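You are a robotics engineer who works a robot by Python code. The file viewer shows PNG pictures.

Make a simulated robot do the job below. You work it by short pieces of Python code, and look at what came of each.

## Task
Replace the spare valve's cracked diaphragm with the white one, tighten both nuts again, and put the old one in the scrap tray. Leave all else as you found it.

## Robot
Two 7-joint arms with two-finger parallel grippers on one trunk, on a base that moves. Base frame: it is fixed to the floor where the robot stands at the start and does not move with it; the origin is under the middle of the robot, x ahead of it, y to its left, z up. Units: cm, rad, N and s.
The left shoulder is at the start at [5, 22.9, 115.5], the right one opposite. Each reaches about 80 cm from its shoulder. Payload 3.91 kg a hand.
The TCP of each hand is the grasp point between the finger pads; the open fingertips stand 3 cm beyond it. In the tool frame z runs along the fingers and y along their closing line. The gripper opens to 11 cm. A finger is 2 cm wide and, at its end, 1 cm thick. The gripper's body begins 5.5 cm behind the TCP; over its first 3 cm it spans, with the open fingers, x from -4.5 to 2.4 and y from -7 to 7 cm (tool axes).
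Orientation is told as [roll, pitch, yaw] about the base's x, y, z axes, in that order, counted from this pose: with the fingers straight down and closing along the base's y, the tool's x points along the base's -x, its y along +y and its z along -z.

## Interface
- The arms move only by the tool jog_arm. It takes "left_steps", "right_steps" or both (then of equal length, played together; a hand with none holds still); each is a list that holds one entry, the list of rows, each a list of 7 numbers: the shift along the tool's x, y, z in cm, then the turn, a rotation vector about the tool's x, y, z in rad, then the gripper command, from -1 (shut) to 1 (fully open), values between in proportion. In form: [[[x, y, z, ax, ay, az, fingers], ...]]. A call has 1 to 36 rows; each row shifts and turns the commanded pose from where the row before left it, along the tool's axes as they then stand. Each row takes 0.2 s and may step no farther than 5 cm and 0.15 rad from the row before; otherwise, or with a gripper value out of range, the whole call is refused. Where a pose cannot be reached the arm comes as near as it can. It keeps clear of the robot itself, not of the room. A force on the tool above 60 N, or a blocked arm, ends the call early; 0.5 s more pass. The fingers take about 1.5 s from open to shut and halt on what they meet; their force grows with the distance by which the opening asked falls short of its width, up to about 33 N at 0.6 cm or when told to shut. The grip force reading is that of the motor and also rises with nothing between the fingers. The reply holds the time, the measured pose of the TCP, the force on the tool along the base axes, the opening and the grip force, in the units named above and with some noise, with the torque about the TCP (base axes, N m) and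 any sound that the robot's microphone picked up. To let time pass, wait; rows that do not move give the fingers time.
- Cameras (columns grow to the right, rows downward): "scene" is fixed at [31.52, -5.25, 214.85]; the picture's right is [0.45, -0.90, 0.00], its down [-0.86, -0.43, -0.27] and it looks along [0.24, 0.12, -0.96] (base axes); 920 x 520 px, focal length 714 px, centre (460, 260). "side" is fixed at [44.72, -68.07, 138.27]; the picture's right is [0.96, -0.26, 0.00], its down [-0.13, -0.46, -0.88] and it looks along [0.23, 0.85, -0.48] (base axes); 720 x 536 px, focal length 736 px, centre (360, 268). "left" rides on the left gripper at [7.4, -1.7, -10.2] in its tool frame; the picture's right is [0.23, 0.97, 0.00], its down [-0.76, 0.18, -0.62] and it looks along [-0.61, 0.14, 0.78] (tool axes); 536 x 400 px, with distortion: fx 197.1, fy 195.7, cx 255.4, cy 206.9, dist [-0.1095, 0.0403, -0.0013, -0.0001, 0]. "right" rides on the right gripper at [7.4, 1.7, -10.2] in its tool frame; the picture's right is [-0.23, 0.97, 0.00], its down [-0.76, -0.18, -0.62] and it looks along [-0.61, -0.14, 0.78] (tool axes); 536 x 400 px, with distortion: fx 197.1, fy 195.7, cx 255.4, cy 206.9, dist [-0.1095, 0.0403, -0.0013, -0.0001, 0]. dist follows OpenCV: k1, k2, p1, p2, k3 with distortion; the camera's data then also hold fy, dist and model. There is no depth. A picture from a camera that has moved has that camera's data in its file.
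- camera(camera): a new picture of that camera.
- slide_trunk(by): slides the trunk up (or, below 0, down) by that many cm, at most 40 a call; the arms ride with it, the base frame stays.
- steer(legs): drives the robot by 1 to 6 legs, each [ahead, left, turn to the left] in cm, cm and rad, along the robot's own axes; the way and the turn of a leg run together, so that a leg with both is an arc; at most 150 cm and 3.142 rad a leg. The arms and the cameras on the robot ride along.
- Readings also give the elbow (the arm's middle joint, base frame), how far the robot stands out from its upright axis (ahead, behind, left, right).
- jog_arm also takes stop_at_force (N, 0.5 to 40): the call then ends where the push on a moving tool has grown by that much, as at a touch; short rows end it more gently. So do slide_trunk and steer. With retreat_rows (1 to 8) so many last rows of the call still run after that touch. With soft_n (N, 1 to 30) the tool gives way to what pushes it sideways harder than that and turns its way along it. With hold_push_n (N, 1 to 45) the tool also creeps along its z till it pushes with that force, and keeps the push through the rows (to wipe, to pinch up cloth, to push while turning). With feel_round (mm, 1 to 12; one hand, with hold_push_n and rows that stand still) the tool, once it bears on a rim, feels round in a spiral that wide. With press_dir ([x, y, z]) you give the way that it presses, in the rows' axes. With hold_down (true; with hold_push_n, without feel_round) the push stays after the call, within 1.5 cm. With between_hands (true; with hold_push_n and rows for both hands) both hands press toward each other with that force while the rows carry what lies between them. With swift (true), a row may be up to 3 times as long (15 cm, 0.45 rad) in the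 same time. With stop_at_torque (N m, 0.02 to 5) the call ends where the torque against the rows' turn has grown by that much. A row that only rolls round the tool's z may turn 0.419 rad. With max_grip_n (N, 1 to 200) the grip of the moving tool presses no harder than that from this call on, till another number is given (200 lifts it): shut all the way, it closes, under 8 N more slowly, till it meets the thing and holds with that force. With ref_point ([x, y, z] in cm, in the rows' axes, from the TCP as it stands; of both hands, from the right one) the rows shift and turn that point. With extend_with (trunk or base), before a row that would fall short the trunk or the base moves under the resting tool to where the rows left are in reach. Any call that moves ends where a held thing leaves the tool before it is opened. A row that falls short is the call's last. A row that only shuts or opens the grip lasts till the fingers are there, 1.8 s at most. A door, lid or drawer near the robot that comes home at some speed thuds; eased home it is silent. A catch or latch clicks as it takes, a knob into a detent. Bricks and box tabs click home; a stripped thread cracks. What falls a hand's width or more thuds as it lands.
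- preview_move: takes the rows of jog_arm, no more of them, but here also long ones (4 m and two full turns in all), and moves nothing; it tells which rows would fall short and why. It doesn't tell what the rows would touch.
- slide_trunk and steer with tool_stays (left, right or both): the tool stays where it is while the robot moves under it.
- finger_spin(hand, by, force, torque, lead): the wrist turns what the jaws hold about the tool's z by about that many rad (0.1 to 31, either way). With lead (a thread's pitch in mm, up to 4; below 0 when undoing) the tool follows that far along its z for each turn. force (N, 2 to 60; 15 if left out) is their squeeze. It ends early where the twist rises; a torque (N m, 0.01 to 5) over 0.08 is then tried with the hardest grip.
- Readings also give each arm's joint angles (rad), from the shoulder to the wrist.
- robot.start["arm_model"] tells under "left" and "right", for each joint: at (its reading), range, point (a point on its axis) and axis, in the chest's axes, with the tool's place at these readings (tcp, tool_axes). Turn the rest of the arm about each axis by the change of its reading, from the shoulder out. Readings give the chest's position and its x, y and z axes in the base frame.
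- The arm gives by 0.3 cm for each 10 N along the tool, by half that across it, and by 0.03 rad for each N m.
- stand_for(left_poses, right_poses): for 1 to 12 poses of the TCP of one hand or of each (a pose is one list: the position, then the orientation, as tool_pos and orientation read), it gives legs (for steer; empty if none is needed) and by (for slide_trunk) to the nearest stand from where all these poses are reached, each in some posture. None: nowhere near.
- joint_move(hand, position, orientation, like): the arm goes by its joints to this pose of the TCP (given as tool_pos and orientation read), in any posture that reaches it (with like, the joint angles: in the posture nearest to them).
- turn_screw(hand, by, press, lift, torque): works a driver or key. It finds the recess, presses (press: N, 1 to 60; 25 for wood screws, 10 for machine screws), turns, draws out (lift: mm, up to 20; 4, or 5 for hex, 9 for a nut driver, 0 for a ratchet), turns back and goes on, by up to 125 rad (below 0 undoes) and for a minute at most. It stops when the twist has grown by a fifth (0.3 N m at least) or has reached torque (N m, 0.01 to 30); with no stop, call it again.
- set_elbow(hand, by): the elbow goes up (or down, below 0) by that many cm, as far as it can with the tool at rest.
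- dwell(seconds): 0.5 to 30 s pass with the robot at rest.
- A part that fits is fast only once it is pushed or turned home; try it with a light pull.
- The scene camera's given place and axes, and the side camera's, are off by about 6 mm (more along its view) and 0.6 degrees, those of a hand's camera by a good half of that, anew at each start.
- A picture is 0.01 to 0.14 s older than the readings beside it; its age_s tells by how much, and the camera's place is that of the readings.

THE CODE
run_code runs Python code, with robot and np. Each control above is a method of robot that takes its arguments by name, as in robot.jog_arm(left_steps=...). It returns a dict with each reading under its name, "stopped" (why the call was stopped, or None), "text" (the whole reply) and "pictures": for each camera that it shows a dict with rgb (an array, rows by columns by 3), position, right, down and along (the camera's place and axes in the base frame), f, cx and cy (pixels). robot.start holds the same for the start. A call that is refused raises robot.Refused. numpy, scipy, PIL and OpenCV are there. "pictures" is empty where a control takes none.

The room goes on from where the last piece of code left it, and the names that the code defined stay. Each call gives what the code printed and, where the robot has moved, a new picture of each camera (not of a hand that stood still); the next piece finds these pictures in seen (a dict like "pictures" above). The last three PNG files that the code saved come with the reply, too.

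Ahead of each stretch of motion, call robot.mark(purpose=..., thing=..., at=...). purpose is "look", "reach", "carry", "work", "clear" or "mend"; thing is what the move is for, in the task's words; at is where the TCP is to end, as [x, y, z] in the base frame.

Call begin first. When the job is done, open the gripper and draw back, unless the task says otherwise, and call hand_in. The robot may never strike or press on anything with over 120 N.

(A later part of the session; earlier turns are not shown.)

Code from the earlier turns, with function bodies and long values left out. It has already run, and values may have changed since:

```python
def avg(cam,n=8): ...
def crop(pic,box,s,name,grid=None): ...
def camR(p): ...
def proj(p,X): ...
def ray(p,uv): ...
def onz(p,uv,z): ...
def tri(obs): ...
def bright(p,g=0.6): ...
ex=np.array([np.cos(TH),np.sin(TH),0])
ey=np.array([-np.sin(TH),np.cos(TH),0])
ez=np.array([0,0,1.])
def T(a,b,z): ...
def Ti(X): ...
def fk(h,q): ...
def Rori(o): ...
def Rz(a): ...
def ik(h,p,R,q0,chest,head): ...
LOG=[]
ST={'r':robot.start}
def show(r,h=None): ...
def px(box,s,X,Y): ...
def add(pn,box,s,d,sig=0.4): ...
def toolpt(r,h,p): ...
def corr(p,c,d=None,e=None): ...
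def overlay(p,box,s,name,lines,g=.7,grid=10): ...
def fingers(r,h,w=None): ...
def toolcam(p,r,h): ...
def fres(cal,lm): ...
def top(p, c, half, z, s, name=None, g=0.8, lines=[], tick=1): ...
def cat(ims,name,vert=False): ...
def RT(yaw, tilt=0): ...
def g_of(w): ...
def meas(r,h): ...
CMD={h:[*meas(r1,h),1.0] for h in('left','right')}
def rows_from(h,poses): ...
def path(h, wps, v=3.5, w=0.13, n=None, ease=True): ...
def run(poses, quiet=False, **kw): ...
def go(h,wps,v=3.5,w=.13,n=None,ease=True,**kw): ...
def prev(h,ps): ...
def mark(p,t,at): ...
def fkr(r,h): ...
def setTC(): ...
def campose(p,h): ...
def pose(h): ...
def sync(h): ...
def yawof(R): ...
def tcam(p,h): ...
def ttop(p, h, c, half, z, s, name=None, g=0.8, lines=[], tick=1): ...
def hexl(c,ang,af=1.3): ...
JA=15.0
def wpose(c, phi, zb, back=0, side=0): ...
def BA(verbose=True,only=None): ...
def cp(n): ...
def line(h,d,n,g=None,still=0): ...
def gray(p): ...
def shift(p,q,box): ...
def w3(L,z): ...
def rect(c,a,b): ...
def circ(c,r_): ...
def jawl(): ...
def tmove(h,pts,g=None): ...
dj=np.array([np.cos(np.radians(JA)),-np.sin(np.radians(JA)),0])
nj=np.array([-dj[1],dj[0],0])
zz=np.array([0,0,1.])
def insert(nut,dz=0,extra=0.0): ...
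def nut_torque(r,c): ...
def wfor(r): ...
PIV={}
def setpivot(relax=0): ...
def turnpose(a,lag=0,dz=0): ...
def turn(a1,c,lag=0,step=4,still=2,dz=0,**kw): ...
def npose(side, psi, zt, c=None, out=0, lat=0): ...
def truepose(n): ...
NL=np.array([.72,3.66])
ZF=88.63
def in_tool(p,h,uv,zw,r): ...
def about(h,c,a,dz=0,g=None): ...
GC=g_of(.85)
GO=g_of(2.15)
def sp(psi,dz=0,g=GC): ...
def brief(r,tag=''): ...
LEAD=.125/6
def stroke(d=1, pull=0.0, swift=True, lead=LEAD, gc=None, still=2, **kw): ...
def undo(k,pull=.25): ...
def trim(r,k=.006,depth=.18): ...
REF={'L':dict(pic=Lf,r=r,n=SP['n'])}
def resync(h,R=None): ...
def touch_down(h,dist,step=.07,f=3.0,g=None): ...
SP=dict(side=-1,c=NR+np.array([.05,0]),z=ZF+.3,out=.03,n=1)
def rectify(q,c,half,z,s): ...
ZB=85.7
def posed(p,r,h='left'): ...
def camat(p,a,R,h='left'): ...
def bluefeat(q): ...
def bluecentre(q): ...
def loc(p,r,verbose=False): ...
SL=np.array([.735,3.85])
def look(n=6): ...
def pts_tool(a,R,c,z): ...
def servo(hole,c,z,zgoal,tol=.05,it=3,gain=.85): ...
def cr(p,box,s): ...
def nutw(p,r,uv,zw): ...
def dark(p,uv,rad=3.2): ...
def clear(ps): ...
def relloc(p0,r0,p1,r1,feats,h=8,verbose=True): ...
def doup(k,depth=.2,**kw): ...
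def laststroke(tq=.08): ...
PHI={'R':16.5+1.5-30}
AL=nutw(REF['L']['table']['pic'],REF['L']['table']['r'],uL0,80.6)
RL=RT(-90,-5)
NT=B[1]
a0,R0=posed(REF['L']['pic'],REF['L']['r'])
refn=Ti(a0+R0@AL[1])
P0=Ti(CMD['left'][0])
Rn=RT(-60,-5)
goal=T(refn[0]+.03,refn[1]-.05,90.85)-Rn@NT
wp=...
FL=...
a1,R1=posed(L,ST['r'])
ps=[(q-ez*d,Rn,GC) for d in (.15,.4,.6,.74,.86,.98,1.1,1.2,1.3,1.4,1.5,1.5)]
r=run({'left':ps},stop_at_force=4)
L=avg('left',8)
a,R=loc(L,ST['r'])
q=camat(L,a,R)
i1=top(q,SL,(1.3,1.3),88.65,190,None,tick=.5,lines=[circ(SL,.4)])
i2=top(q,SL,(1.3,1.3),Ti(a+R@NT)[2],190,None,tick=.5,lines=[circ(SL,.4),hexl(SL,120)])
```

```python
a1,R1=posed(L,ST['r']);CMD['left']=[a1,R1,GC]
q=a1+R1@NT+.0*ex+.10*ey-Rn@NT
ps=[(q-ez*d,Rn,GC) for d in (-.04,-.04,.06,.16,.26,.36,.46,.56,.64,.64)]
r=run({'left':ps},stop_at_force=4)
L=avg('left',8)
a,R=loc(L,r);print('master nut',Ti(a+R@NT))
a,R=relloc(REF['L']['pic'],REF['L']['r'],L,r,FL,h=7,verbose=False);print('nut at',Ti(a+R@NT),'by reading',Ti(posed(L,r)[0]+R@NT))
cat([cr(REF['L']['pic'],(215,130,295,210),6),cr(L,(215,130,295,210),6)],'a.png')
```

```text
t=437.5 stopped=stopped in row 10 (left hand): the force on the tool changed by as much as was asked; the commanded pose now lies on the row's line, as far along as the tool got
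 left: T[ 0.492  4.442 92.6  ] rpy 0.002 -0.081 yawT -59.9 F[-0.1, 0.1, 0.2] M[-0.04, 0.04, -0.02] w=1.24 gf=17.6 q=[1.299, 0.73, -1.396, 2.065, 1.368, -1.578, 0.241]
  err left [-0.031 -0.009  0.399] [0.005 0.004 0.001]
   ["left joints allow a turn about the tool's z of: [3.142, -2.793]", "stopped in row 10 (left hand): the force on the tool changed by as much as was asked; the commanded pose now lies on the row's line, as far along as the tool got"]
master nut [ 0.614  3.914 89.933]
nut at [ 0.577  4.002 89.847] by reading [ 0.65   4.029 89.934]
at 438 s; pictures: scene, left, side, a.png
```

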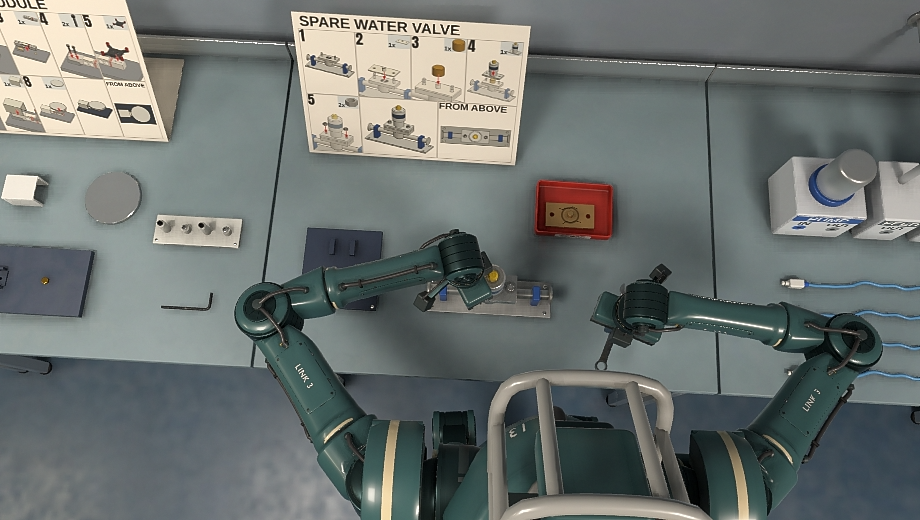

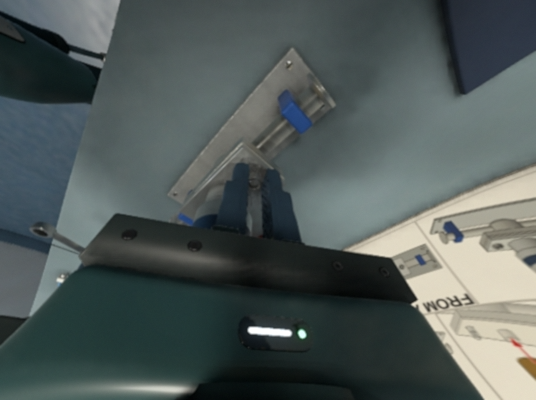

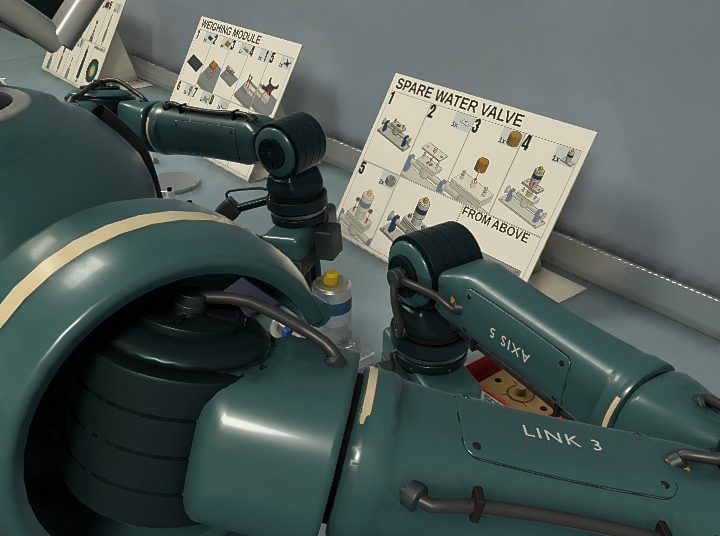

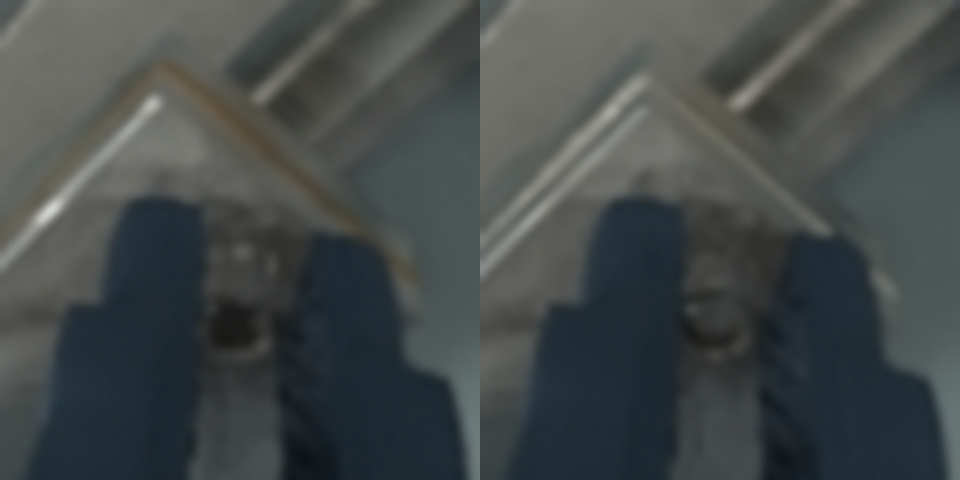

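```python
a1,R1=posed(L,ST['r']);CMD['left']=[a1,R1,GC]
tip=Ti(a1+R1@np.array([-.38,0,3.0]));print('tip',tip)
SP.update(side=1,c=tip[:2].copy(),z=tip[2],out=-.04,n=25)
mark('work','nut',sp(-30)[0])
ps=[sp(30,-.14),sp(30,-.14)]+[sp(a,-.14-LEAD*(i+1)/8) for i,a in enumerate(np.linspace(30,-30,9)[1:])];ps+=[ps[-1]]*3
r=run({'left':ps},quiet=True,stop_at_torque=.2);SP['z']-=LEAD;SP['n']-=1;brief(r,'first')
NL0=NL;NL=np.array([.72,3.80])
if not r['stopped']:
    trim(r);SP['z']=min(SP['z'],89.42)
    for i in range(2):
        r=stroke(-1,-.1,still=3)
        if r['stopped']: break
        trim(r)
if not r['stopped']:
    p,R,g=CMD['left']
    r=run({'left':[(p+.15*ez,R,g)]+[(p+.3*ez,R,g)]*4},quiet=True);brief(r,'pull')
print(SP)
```

```text
tip [ 0.786  3.931 89.48 ]
first t=440.2 psi=-29.7 F=(1.7,2.3,2.2) Mz=0.01 w=1.24 gf=18.3 z=92.34 e=[ 0.1  -0.03  0.07] wr=1.25 
n=23 t=443.6 psi=-30.2 F=(0.8,2.9,2.4) Mz=-0.02 w=1.24 gf=19.9 z=92.31 e=[ 0.1  -0.04  0.06] wr=1.25 
n=22 t=447.2 psi=-30.3 F=(0.7,0.1,3.0) Mz=0.01 w=1.25 gf=17.6 z=92.28 e=[ 0.09 -0.07  0.07] wr=1.25 
pull t=448.3 psi=-30.2 F=(-0.8,-1.7,-6.3) Mz=-0.02 w=1.25 gf=17.6 z=92.28 e=[ 0.09 -0.07 -0.23] wr=1.25 
{'side': 1, 'c': array([0.806, 3.964]), 'z': np.float64(89.33335833333335), 'out': np.float64(-0.0963887391625209), 'n': 22, 'x': -0.48}
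at 448 s; pictures: scene, left, side
```

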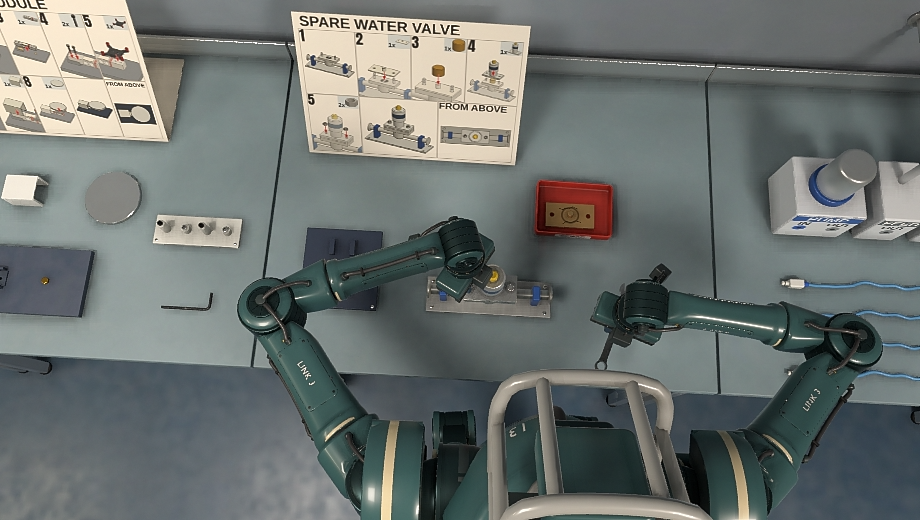

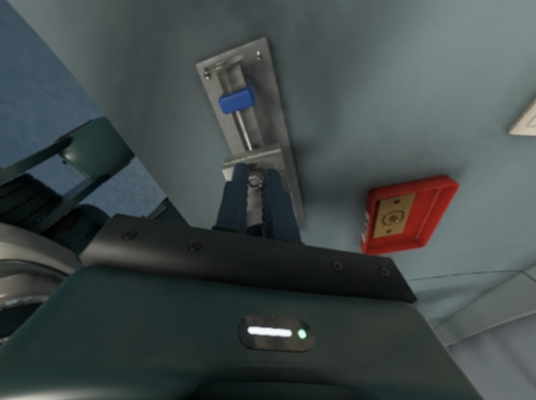

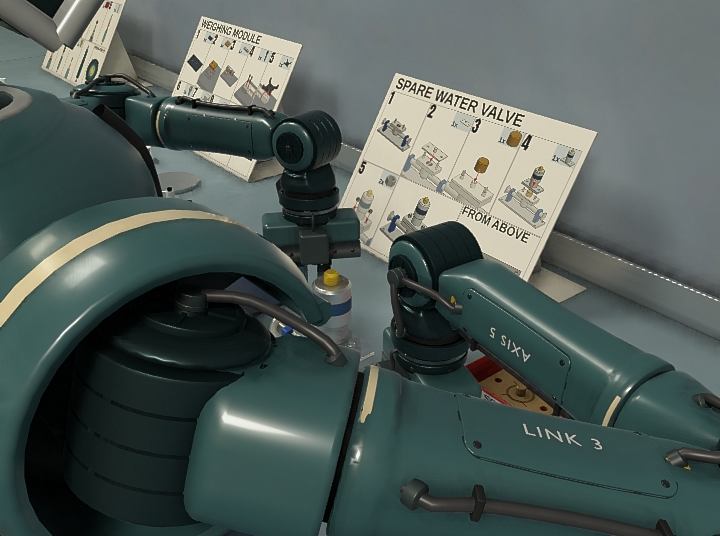

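```python
NL=np.array([.83,3.88]);SP['out']=-.02
mark('work','nut',sp(-30)[0])
r=doup(11,depth=.22);print(SP)
L=avg('left',6);cat([cr(REF['L']['pic'],(215,140,295,220),6),cr(L,(215,140,295,220),6)],'a.png')
```

```text
n=21 t=452.1 psi=-30.2 F=(-0.1,-0.7,-0.8) Mz=0.0 w=1.24 gf=19.9 z=92.31 e=[ 0.13 -0.02  0.05] wr=1.25 
n=20 t=455.5 psi=-30.2 F=(-1.4,-0.9,0.7) Mz=-0.06 w=1.24 gf=19.9 z=92.27 e=[0.16 0.04 0.05] wr=1.25 
n=19 t=459.3 psi=-30.3 F=(0.2,-2.8,-2.8) Mz=0.01 w=1.25 gf=19.8 z=92.15 e=[ 0.02 -0.16 -0.03] wr=1.25 
n=18 t=462.5 psi=-30.0 F=(2.4,-0.4,0.2) Mz=0.03 w=1.24 gf=20.2 z=92.14 e=[ 0.1  -0.03 -0.04] wr=1.25 
n=17 t=465.9 psi=-30.2 F=(0.9,1.0,0.1) Mz=0.03 w=1.25 gf=17.7 z=92.18 e=[ 0.1  -0.    0.01] wr=1.25 
n=16 t=469.3 psi=-30.2 F=(3.8,0.5,1.8) Mz=0.01 w=1.24 gf=21.9 z=92.33 e=[0.03 0.08 0.19] wr=1.25 
n=15 t=472.9 psi=-30.1 F=(0.6,-2.4,1.3) Mz=0.02 w=1.25 gf=17.8 z=92.26 e=[ 0.05 -0.07  0.21] wr=1.25 
n=14 t=476.1 psi=-29.9 F=(1.3,-3.0,0.8) Mz=0.01 w=1.24 gf=21.9 z=91.96 e=[-0.07 -0.05 -0.02] wr=1.25 
n=13 t=479.3 psi=-30.4 F=(4.3,2.1,2.2) Mz=0.04 w=1.25 gf=17.3 z=91.99 e=[-0.01  0.09 -0.01] wr=1.25 
n=12 t=482.9 psi=-30.0 F=(0.0,-1.7,0.9) Mz=-0.02 w=1.25 gf=17.6 z=91.99 e=[-0.05  0.06 -0.02] wr=1.25 
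n=11 t=486.1 psi=-30.3 F=(2.4,1.9,0.3) Mz=0.0 w=1.24 gf=18.7 z=92.15 e=[-0.02  0.18  0.14] wr=1.25 
{'side': 1, 'c': array([0.892, 3.925]), 'z': np.float64(89.01972500000005), 'out': np.float64(-0.0630118005310764), 'n': 11, 'x': -0.59}
at 486 s; pictures: scene, side, a.png
```

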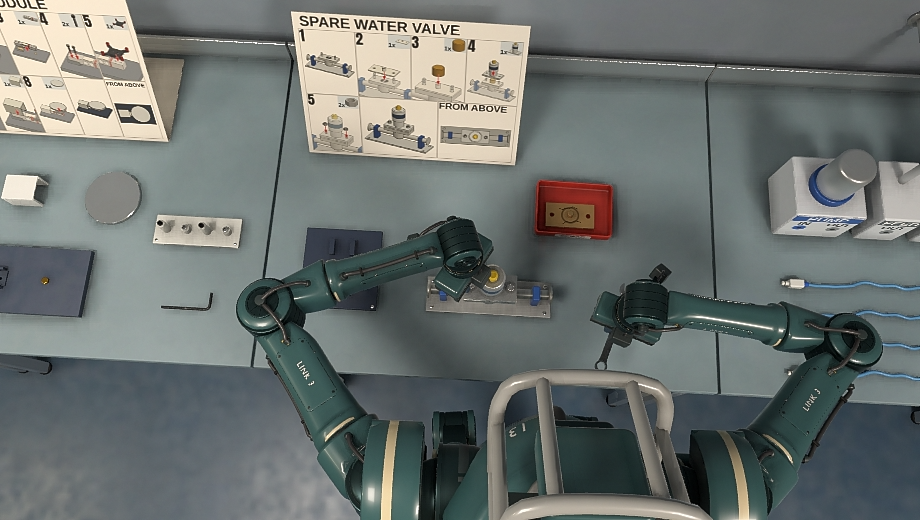

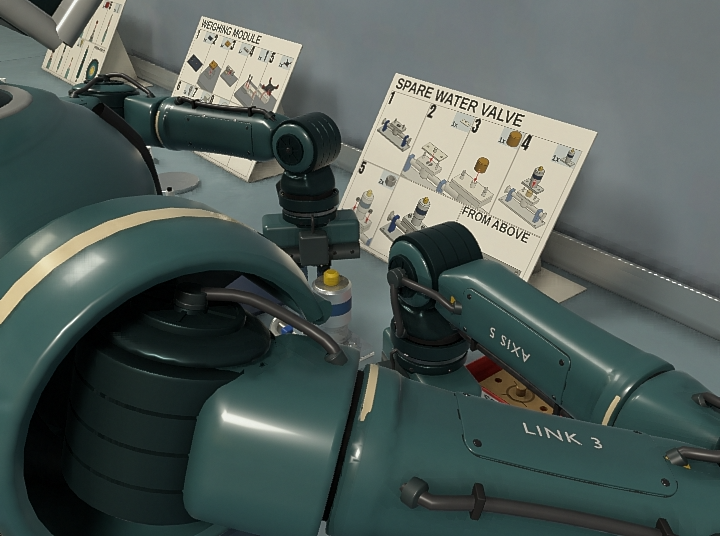

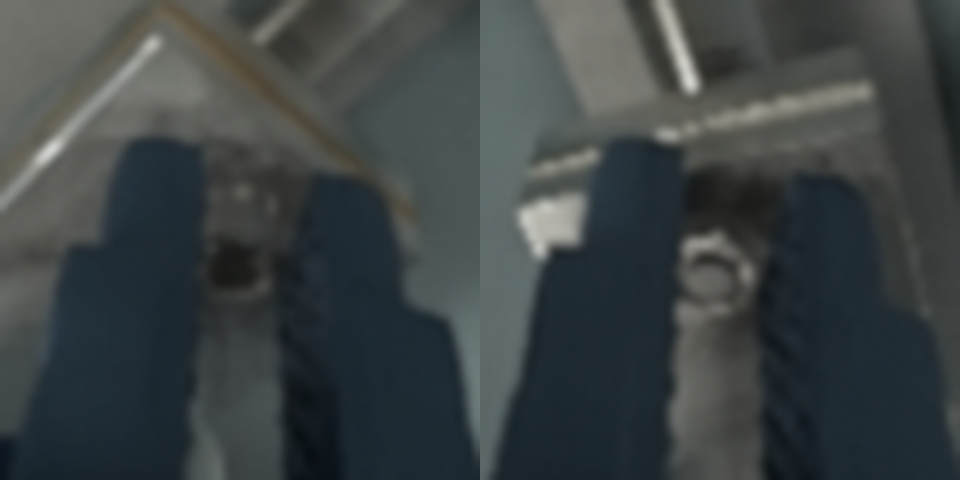

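```python
r=doup(9,depth=.27);print(SP)
ok=lambda r:not(r['stopped'] or abs(r['left_torque'][2])>.09 or not 1.15<r['left_grip_width']<1.3)
if ok(r):
    for i in range(4):
        r=laststroke(.13)
        if not ok(r): break
        n_=SP['n'];SP['n']=max(n_,0);trim(r,depth=.27);SP['n']=n_
L=avg('left',6);cat([cr(L,(215,140,295,220),6)],'a.png')
```

```text
n=10 t=489.4 psi=-29.9 F=(1.1,1.9,0.2) Mz=0.02 w=1.25 gf=17.3 z=92.07 e=[0.07 0.07 0.12] wr=1.25 
n=9 t=492.6 psi=-30.4 F=(-0.7,-3.7,-0.7) Mz=0.0 w=1.25 gf=17.6 z=92.09 e=[0.06 0.05 0.16] wr=1.25 
n=8 t=495.8 psi=-30.1 F=(-1.9,-1.1,-0.5) Mz=0.0 w=1.24 gf=20.3 z=92.09 e=[0.1  0.09 0.2 ] wr=1.25 
n=7 t=499.1 psi=-30.3 F=(0.3,-2.9,-0.4) Mz=0.03 w=1.25 gf=17.2 z=92.03 e=[-0.03  0.03  0.19] wr=1.25 
n=6 t=502.4 psi=-30.2 F=(2.4,-2.3,0.4) Mz=0.06 w=1.25 gf=17.9 z=92.02 e=[-0.03  0.07  0.21] wr=1.25 
n=5 t=506.1 psi=-30.1 F=(0.7,1.7,0.2) Mz=-0.03 w=1.25 gf=17.1 z=91.85 e=[-0.14  0.08  0.08] wr=1.25 
n=4 t=509.4 psi=-30.2 F=(-0.9,-1.3,-0.8) Mz=-0.08 w=1.25 gf=20.1 z=91.86 e=[-0.14  0.05  0.07] wr=1.25 
n=3 t=512.6 psi=-30.3 F=(0.9,-1.2,0.9) Mz=-0.02 w=1.25 gf=19.4 z=91.85 e=[-0.13  0.09  0.05] wr=1.25 
n=2 t=515.9 psi=-30.3 F=(-2.9,-3.6,0.8) Mz=0.03 w=1.24 gf=19.6 z=91.86 e=[-0.15  0.04  0.06] wr=1.25 
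{'side': 1, 'c': array([0.886, 3.85 ]), 'z': np.float64(88.85777500000006), 'out': np.float64(-0.0012375893243562475), 'n': 2, 'x': -0.35}
shut t=518.8 psi=29.8 F=(-1.8,-1.6,-0.1) Mz=0.0 w=1.25 gf=17.2 z=91.77 e=[-0.17  0.33 -0.04] wr=1.25 
n=1 t=521.8 psi=-30.0 F=(2.6,-2.5,0.5) Mz=0.07 w=1.25 gf=18.2 z=91.73 e=[ 0.12  0.19 -0.06] wr=1.25 
shut t=525.0 psi=30.1 F=(0.5,-0.1,3.0) Mz=0.0 w=1.24 gf=19.6 z=91.89 e=[-0.15 -0.06  0.05] wr=1.25 
n=0 t=526.0 psi=21.6 F=(0.5,0.3,0.8) Mz=-0.05 w=1.25 gf=19.9 z=91.77 e=[0. 0. 0.] wr=1.25 stopped in row 3 (left hand): the torque grew by the amount asked; the commanded pose is now the measured one
at 526 s; pictures: scene, left, side, a.png
```

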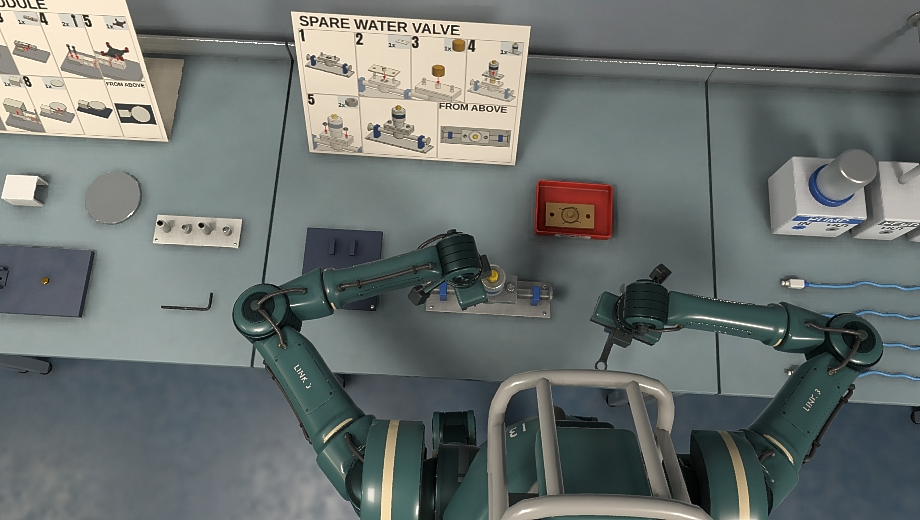

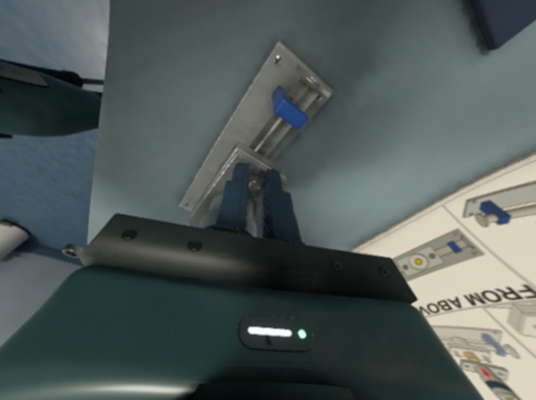

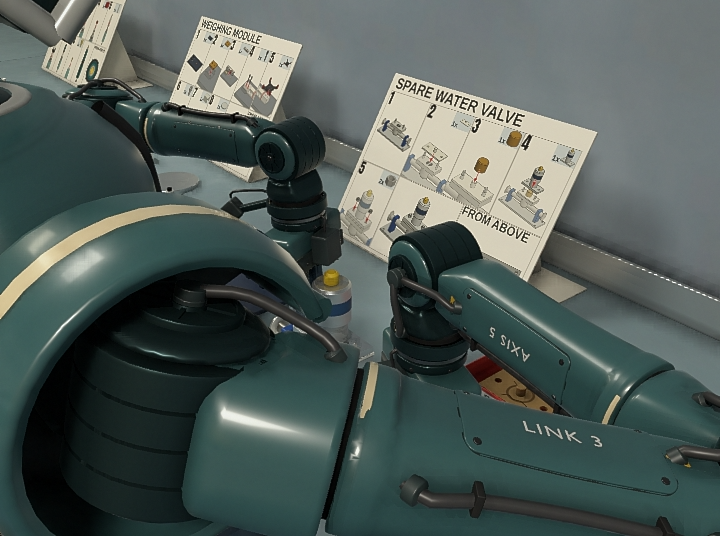

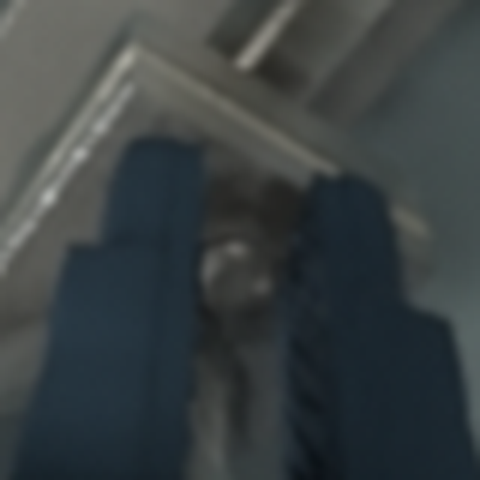

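```python
PHI['L']=21.6+1.5-30
W=avg('right',8);ttop(W,'right',(8.2,-.3),(2.4,2.6),2.5,170,'a.png',lines=jawl(),tick=.5)
top(corr(W,'right'),(.75,-3.35),(1.6,1.6),89.28,180,'b.png',lines=[hexl((.75,-3.35),PHI['R'])],tick=.5)
print(Ti(CMD['right'][0]),yawof(CMD['right'][1]),CMD['right'][2],Ti(meas(ST['r'],'right')[0]),ST['r']['right_grip_width'],ST['r']['right_force'],ST['r']['right_torque'])
import re
for t in LOG:
    m=re.search(r't: ([\d.]+)',t)
    if m and 'right_tool_pos' in t and float(m.group(1))<75:
        g=lambda k:(re.search(k+r': (.*)',t) or [0,''])[1]
        p=np.array(eval(g('right_tool_pos')));print(m.group(1),Ti(p).round(2),round(yawof(Rori(eval(g('right_orientation')))),1),g('right_force'),g('right_torque'),g('right_grip_width'))
```

```text
[ -5.6 -22.5  91. ] 160.0 -1.0 [ -5.693 -22.321  90.97 ] 1.25 [-0.8, -0.2, -1.0] [-0.01, 0.0, -0.02]
6.8 [  8.44 -30.14  84.97] -92.6 [-0.4, 0.4, -0.4] [0.0, 0.03, -0.01] 3.21
10.4 [  8.28 -30.47  83.06] -93.1 [0.2, 0.1, -1.2] [-0.02, 0.01, 0.04] 2.64
11.5 [  8.46 -30.55  83.01] -93.1 [-0.1, 0.0, -0.5] [0.0, 0.01, 0.01] 1.22
13.5 [  5.91 -22.73  93.64] -108.4 [0.9, -0.8, 0.4] [0.01, 0.01, 0.0] 0.0
15.6 [  7.18 -19.83  83.55] -102.8 [1.2, -0.4, 0.0] [0.02, 0.04, 0.0] 3.06
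17.1 [  7.21 -19.85  82.98] -102.6 [-0.5, -0.6, 1.8] [-0.02, 0.04, 0.02] 2.38
18.7 [  7.3  -19.79  83.09] -102.5 [-0.2, 0.2, 2.5] [-0.05, 0.02, 0.02] 1.25
19.6 [  7.28 -19.9   83.82] -102.5 [-0.9, 0.1, -1.2] [-0.05, -0.01, 0.02] 1.25
24.2 [ -2.2  -11.09  93.15] -133.2 [-0.6, -0.2, -1.2] [0.03, 0.0, 0.0] 1.25
26.0 [ -5.61 -10.46  91.87] -135.0 [0.0, -0.5, -0.2] [0.0, 0.02, 0.0] 1.25
27.6 [ -5.05 -10.58  91.71] -134.6 [-2.2, -2.5, -0.3] [-0.03, 0.03, 0.1] 1.25
29.9 [-4.6  -9.13 91.55] -135.1 [-1.1, -2.7, 0.1] [-0.04, 0.01, -0.03] 1.25
30.6 [-4.38 -9.47 91.68] -132.6 [-0.5, -2.6, -1.5] [-0.11, 0.02, 0.02] 1.25
31.4 [-4.2  -9.56 91.84] -130.4 [-1.2, -2.6, -0.3] [-0.05, 0.02, 0.03] 1.25
32.2 [-3.79 -9.93 91.78] -128.0 [-2.0, -3.0, 0.3] [-0.02, 0.06, 0.11] 1.25
32.9 [-3.57 -9.97 91.91] -125.9 [-2.2, -3.9, -0.1] [-0.06, 0.04, 0.1] 1.25
33.8 [ -3.01 -10.46  91.63] -121.4 [-2.3, -3.2, 0.9] [-0.03, 0.01, 0.1] 1.25
34.7 [ -2.38 -10.6   91.76] -116.0 [-0.3, -5.7, 1.5] [-0.02, 0.08, 0.07] 1.25
35.6 [ -1.54 -10.96  91.72] -110.0 [-2.1, -6.2, 0.4] [-0.1, 0.05, 0.19] 1.27
40.0 [ -5.63 -22.47  91.01] 160.0 [-0.2, -0.6, -0.5] [-0.01, -0.04, 0.0] 1.27
41.4 [ -5.63 -22.45  91.01] 160.1 [-0.4, -0.1, -0.3] [-0.01, 0.03, -0.03] 1.25
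42.6 [ -5.63 -22.46  91.01] 160.1 [0.1, -0.5, -1.2] [0.01, -0.02, 0.0] 1.25
44.0 [ -5.63 -22.46  91.01] 160.1 [0.8, -0.1, -0.3] [0.02, 0.03, 0.01] 1.25
45.3 [ -5.62 -22.45  91.01] 160.1 [-0.2, 0.5, -0.6] [-0.01, 0.01, 0.02] 1.25
46.2 [ -5.6  -22.45  91.  ] 160.1 [-0.4, -0.4, -1.3] [-0.04, 0.03, -0.01] 1.25
47.1 [ -5.62 -22.47  91.  ] 160.1 [0.0, 0.5, -2.2] [0.03, 0.04, 0.01] 1.25
49.0 [ -5.59 -22.44  90.99] 160.1 [-0.8, -0.3, -0.6] [-0.01, 0.01, -0.01] 1.25
52.2 [ -5.57 -22.44  91.  ] 160.1 [0.1, -0.3, -0.3] [-0.03, -0.01, 0.02] 1.25
55.8 [ -5.57 -22.46  90.98] 160.1 [-0.6, 0.4, -0.7] [0.01, 0.02, -0.03] 1.25
59.5 [ -5.58 -22.46  90.98] 160.1 [-0.7, -0.3, -1.0] [-0.02, 0.01, -0.01] 1.25
63.2 [ -5.61 -22.42  91.01] 160.1 [0.7, -0.6, -1.2] [0.01, 0.05, -0.05] 1.25
67.0 [ -5.6  -22.45  91.01] 160.1 [0.1, -0.1, -0.1] [0.02, 0.02, 0.0] 1.25
70.8 [ -5.67 -22.3   91.02] 160.1 [0.1, 0.4, 0.3] [-0.01, 0.02, 0.01] 1.25
74.6 [ -5.68 -22.32  91.01] 160.1 [-0.4, -0.1, -0.7] [0.02, 0.03, 0.01] 1.25
at 526 s; pictures: a.png, b.png
```

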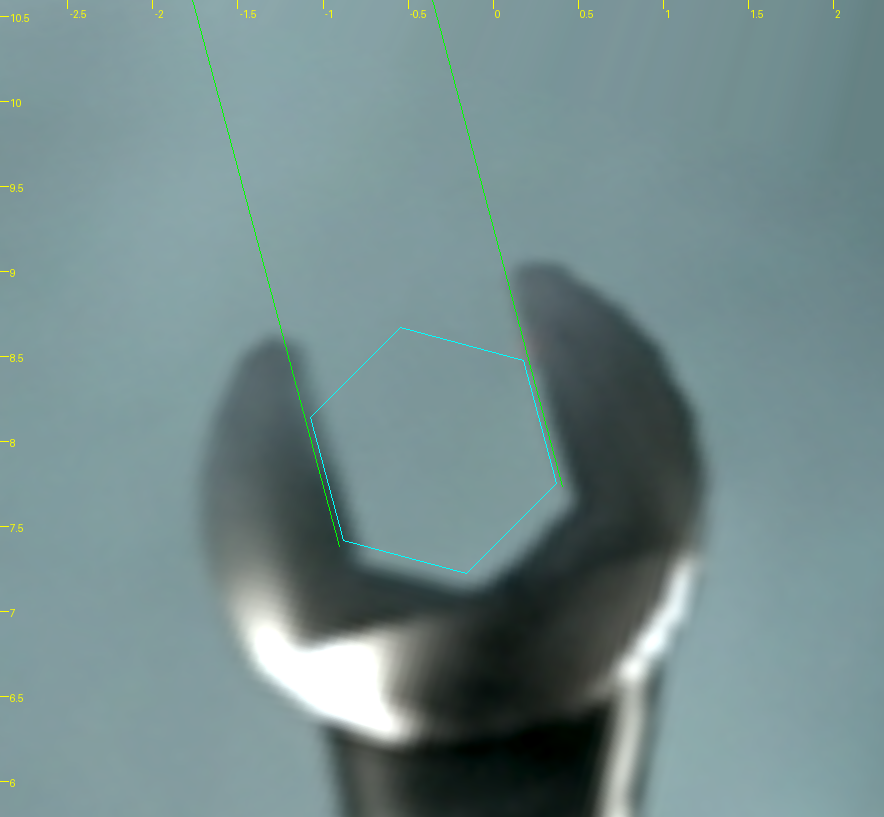

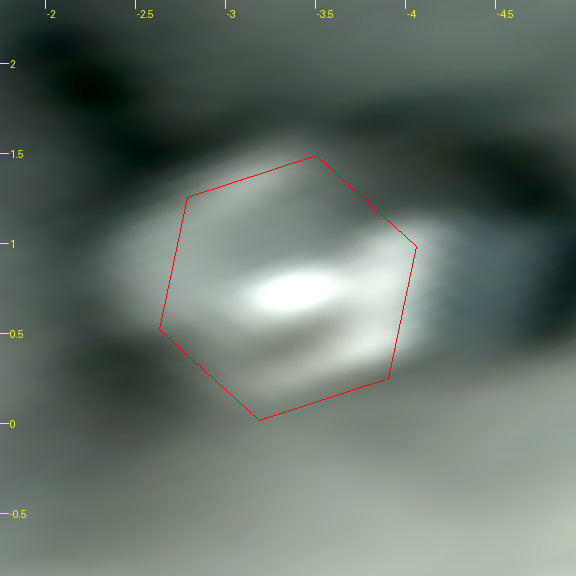

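```python
J=np.array([7.93,-.28,3.0])
resync('left');resync('right',RT(-200));p,R,g=CMD['left'];P0=Ti(p)
mark('clear','nut',p+1.5*ez)
r=run({'left':[(p,R,GO)]},quiet=True)
wl=[(T(P0[0]-.1,P0[1]+.35,93.4),R,GO),(T(P0[0]-.3,8,95.5),RT(-72,-4),g_of(3)),(T(0,17,99),RT(-66,-2),g_of(6)),(T(-2,27,102),RT(-60),g_of(9))]
NRw=np.array([.75,-3.37]);phi=PHI['R']+60
pre=wpose(NRw,phi,ZF+.5,back=1.8);far=wpose(NRw,phi,ZF+1.2,back=5.5)
wr=[(T(-7.5,-19,93),RT(-185),-1),(far[0],far[1],-1),(pre[0],pre[1],-1)]
pl=path('left',wl,v=2.8);pr=path('right',wr,v=2.0,w=.11);n=max(len(pl),len(pr)+2)+1
pl=pl+[pl[-1]]*(n-len(pl));pr=[tuple(CMD['right'])]*2+pr;pr=pr+[pr[-1]]*(n-len(pr))
for a_,b_ in zip(pl,pr): print(Ti(a_[0]).round(1),Ti(b_[0]).round(1),'jaw',Ti(b_[0]+b_[1]@J).round(1))
pv=robot.preview_move(left_steps=[rows_from('left',pl)],right_steps=[rows_from('right',pr)])['text'];print(pv)
```

```text
[ 0.4  4.9 93.2] [ -5.6 -22.4  91. ] jaw [  1.9 -24.8  88. ]
[ 0.3  6.8 94.9] [ -5.6 -22.4  91. ] jaw [  1.9 -24.8  88. ]
[ 0.2  9.2 96.1] [ -6.1 -21.6  91.5] jaw [  1.6 -23.7  88.5]
[ 0.1 11.7 97.2] [ -6.9 -20.2  92.6] jaw [  0.9 -21.4  89.6]
[ 0.1 14.3 98.1] [ -7.5 -18.9  93. ] jaw [  0.4 -19.3  90. ]
[ 0.  16.8 98.9] [ -8.  -17.7  93. ] jaw [ -0.1 -17.2  90. ]
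[-0.2 19.3 99.8] [ -8.4 -16.6  93. ] jaw [ -0.6 -15.3  90. ]
[ -0.7  21.8 100.6] [ -8.8 -15.6  93. ] jaw [ -1.2 -13.4  90. ]
[ -1.3  24.3 101.3] [ -9.1 -14.5  92.9] jaw [ -1.8 -11.5  89.9]
[ -1.7  26.1 101.8] [ -9.3 -13.4  92.9] jaw [-2.3 -9.6 89.9]
[ -2.  27. 102.] [ -9.4 -12.2  92.8] jaw [-2.9 -7.7 89.8]
[ -2.  27. 102.] [ -8.7 -10.8  92.6] jaw [-2.2 -6.3 89.6]
[ -2.  27. 102.] [-7.6 -9.8 92.3] jaw [-1.1 -5.2 89.3]
[ -2.  27. 102.] [-7.  -9.3 92.1] jaw [-0.5 -4.7 89.1]
[ -2.  27. 102.] [-7.  -9.3 92.1] jaw [-0.5 -4.7 89.1]
every row is in reach
at 527 s; pictures: scene, left, side
```

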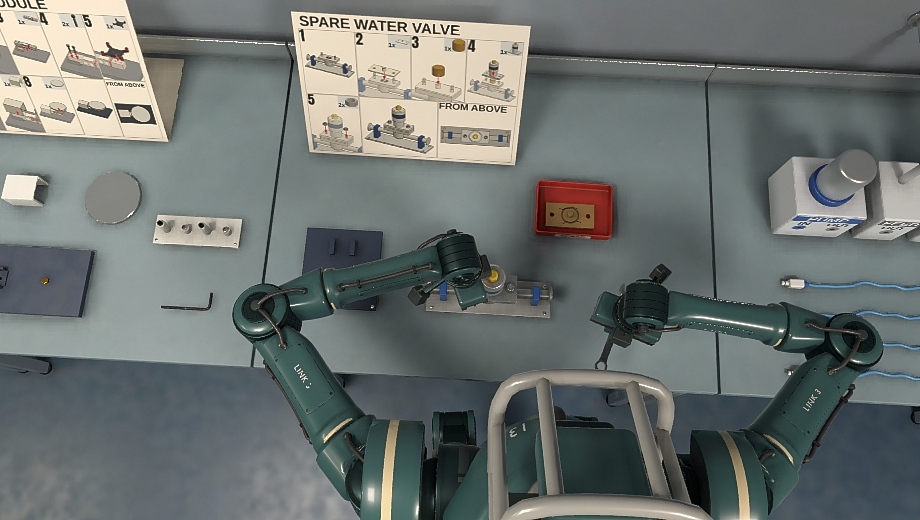

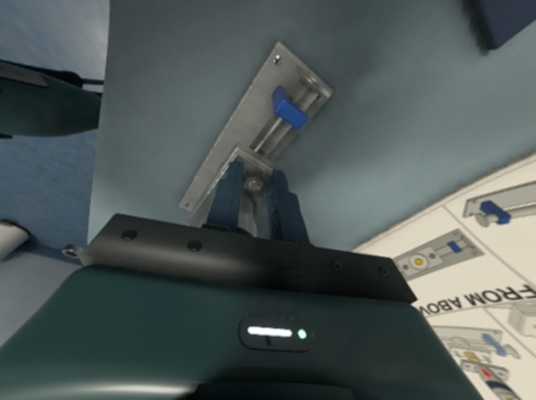

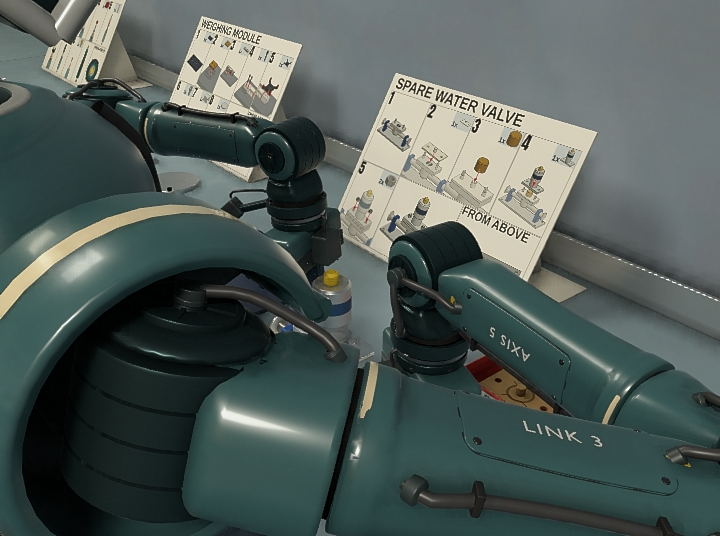

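```python
print('right grip',ST['r']['right_grip_force'])
mark('carry','wrench to the right nut',pre[0])
r=run({'left':pl,'right':pr})
W=avg('right',8);p,R=posed(W,r,'right');zt=p[2]-89.28;print('tcp',Ti(p),'nut top plane',zt)
nt=(R.T@(T(NRw[0],NRw[1],89.28)-p));print('nut in tool',nt)
ttop(W,'right',(9.0,-.6),(2.2,2.4),zt,190,'a.png',lines=jawl()+[hexl(nt[:2],-JA)],tick=.5)
```

```text
right grip 19.3
t=529.8 stopped=None
 left: T[ -1.935  27.023 101.95 ] rpy 0.007 0.002 yawT -59.9 F[0.0, 0.2, 0.6] M[0.01, 0.0, -0.03] w=8.99 gf=0.1 q=[1.4, 1.349, -1.201, 2.072, 1.63, -1.765, -0.347]
 right: T[-6.94  -9.239 92.19 ] rpy -0.006 0.002 yawT -146.9 F[-0.9, 0.0, -0.8] M[0.01, -0.01, -0.01] w=1.25 gf=19.5 q=[1.337, 0.335, -1.511, 2.087, -1.772, 1.658, 1.185]
  err left [ 0.065  0.023 -0.05 ] [ 0.007 -0.003  0.002]
  err right [0.013 0.022 0.06 ] [0.005 0.004 0.001]
   ["left joints allow a turn about the tool's z of: [2.618, -3.316]", "right joints allow a turn about the tool's z of: [1.92, -4.189]"]
tcp [-6.992 -9.352 92.222] nut top plane 2.942144252499446
nut in tool [ 9.747 -0.78   2.96 ]
at 530 s; pictures: scene, right, left, side, a.png
```

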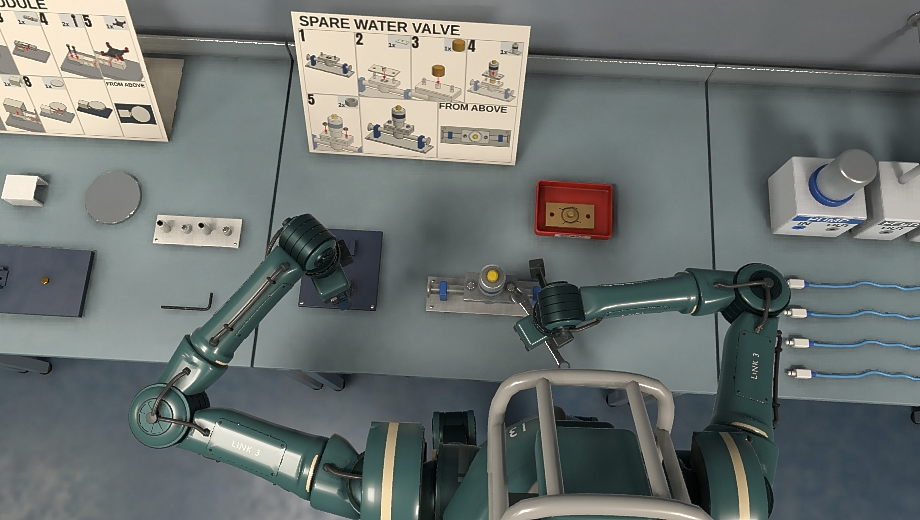

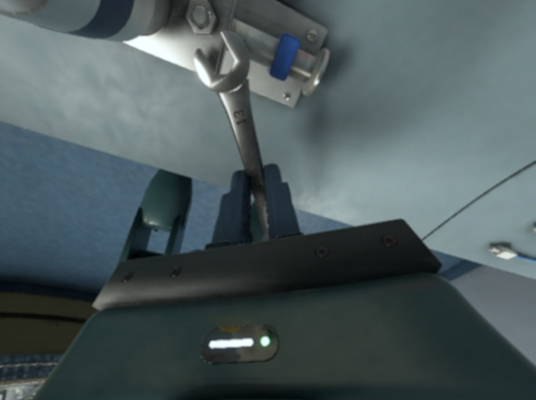

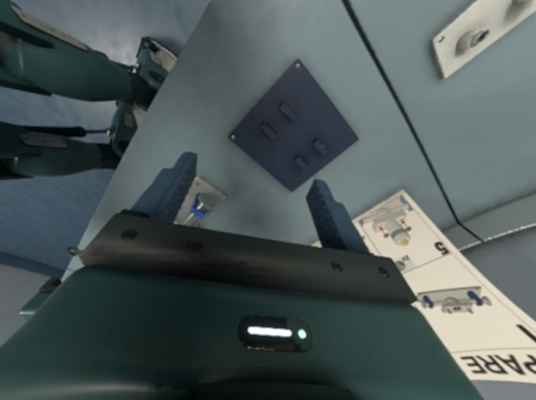

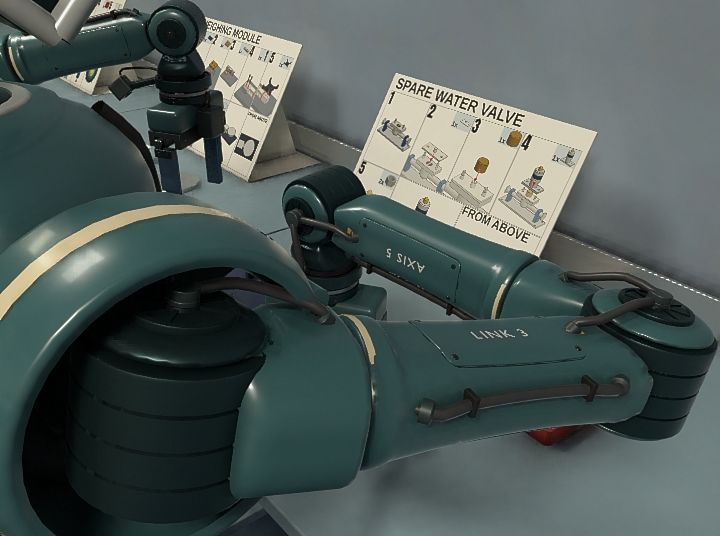

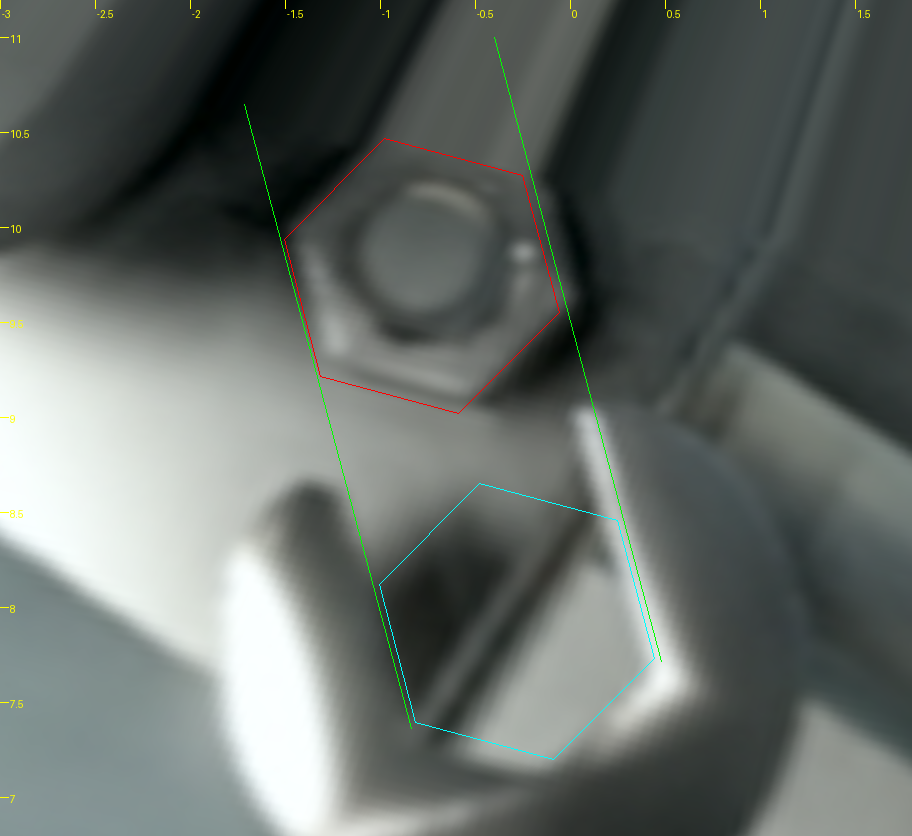

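```python
J=np.array([7.93,-.31,3.0]);resync('right',RT(phi-195))
mark('reach','right nut',wpose(NRw,phi,ZF+.1)[0])
d=np.r_[np.array([9.8,-.72])-J[:2],0];al=d@dj-.04;sd=(d@nj)*.7;dz=CMD['right'][0][2]-91.76;print(al,sd,dz)
pts=[sd*nj+dz*.6*zz+.15*dj,sd*nj+dz*zz+.35*dj]+[sd*nj+dz*zz+(.35+(al-.35)*(i+1)/7)*dj for i in range(7)]
ps=tmove('right',pts);r=run({'right':ps+[ps[-1]]*2},stop_at_force=7)
W=avg('right',6);ttop(W,'right',(8.2,-.3),(2.0,2.4),2.5,200,'a.png',lines=jawl()[2:],tick=.5);print(wfor(r))
```

```text
1.8723971036525922 0.061573417894237245 0.45250097674961864
t=532.1 stopped=None
 right: T[-5.884 -7.964 91.72 ] rpy -0.004 0.002 yawT -146.9 F[2.4, 0.0, -0.2] M[-0.02, -0.07, -0.13] w=1.25 gf=19.2 q=[1.337, 0.293, -1.518, 2.011, -1.782, 1.649, 1.152]
  err right [-0.206  0.003 -0.04 ] [0.004 0.002 0.001]
   ["right joints allow a turn about the tool's z of: [1.92, -4.189]"]
[1.321 2.004 0.195]
at 532 s; pictures: scene, right, side, a.png
```

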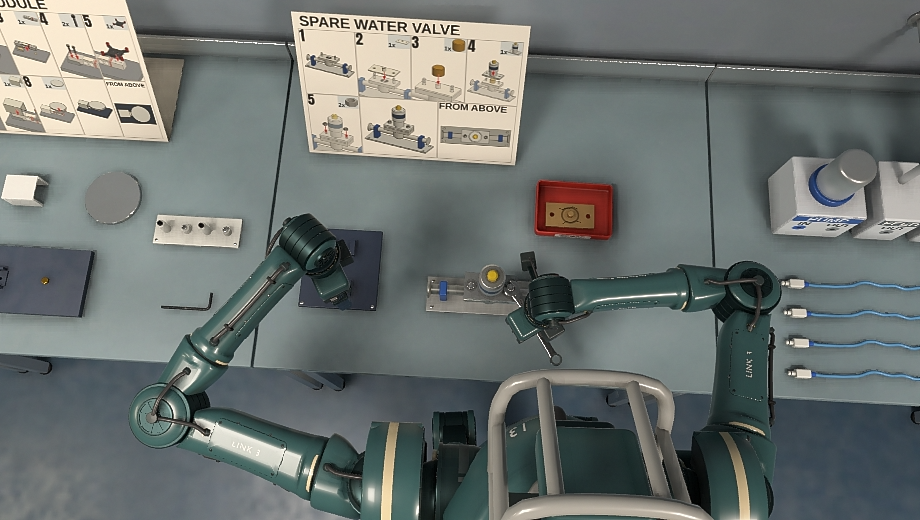

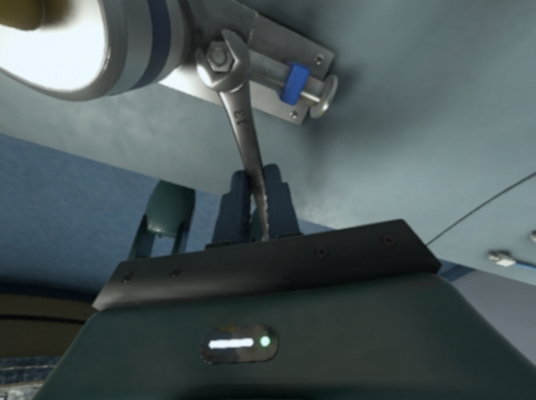

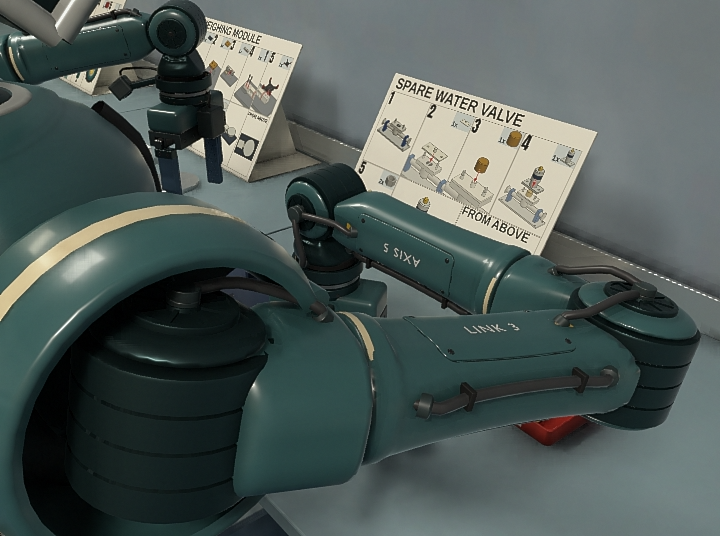

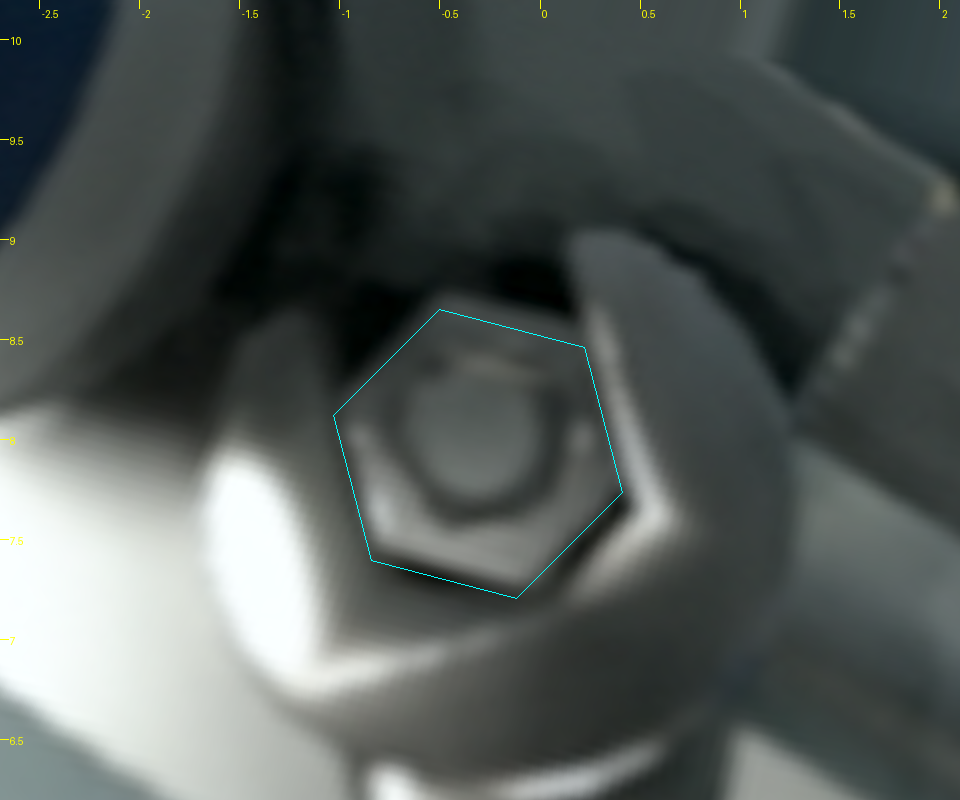

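```python
setpivot(-.04);PIV['lag']=0
def cnut(r,t=(8.0,-.3,2.7)):
    p,R=meas(r,'right');return Ti(p+R@np.array(t))[:2]
cR=cnut(ST['r']);print(cR)
mark('work','right nut',turnpose(-20)[0])
for a in (-5,-8,-11,-15,-19,-24):
    r=turn(a,cR,step=2.5,still=3,stop_at_force=20)
    if r['stopped'] or abs(nut_torque(r,cR))>.8 or r['right_grip_width']>1.4: break
W=avg('right',6);ttop(W,'right',(8.2,-.3),(2.0,2.4),2.5,200,'a.png',lines=jawl()[2:],tick=.5)
```

```text
[ 0.654 -3.334]
a=-5.0 phi=43.4 T=0.15 Mz=-0.03 Ftool=[-1.2  2.3  0.2] w=1.25 z=91.85  []
a=-8.0 phi=40.2 T=0.20 Mz=-0.02 Ftool=[-0.7  2.8  0. ] w=1.25 z=91.86  []
a=-11.0 phi=37.1 T=0.22 Mz=-0.04 Ftool=[-1.   3.4  1. ] w=1.25 z=91.8  []
a=-15.0 phi=33.2 T=0.26 Mz=-0.01 Ftool=[1.  3.4 0.2] w=1.27 z=91.85  []
a=-19.0 phi=29.3 T=0.28 Mz=-0.11 Ftool=[-1.2  4.9  0.4] w=1.26 z=91.84  []
a=-24.0 phi=24.4 T=0.39 Mz=0.12 Ftool=[ 0.2  3.4 -0.7] w=1.22 z=91.83  []
at 539 s; pictures: scene, right, side, a.png
```

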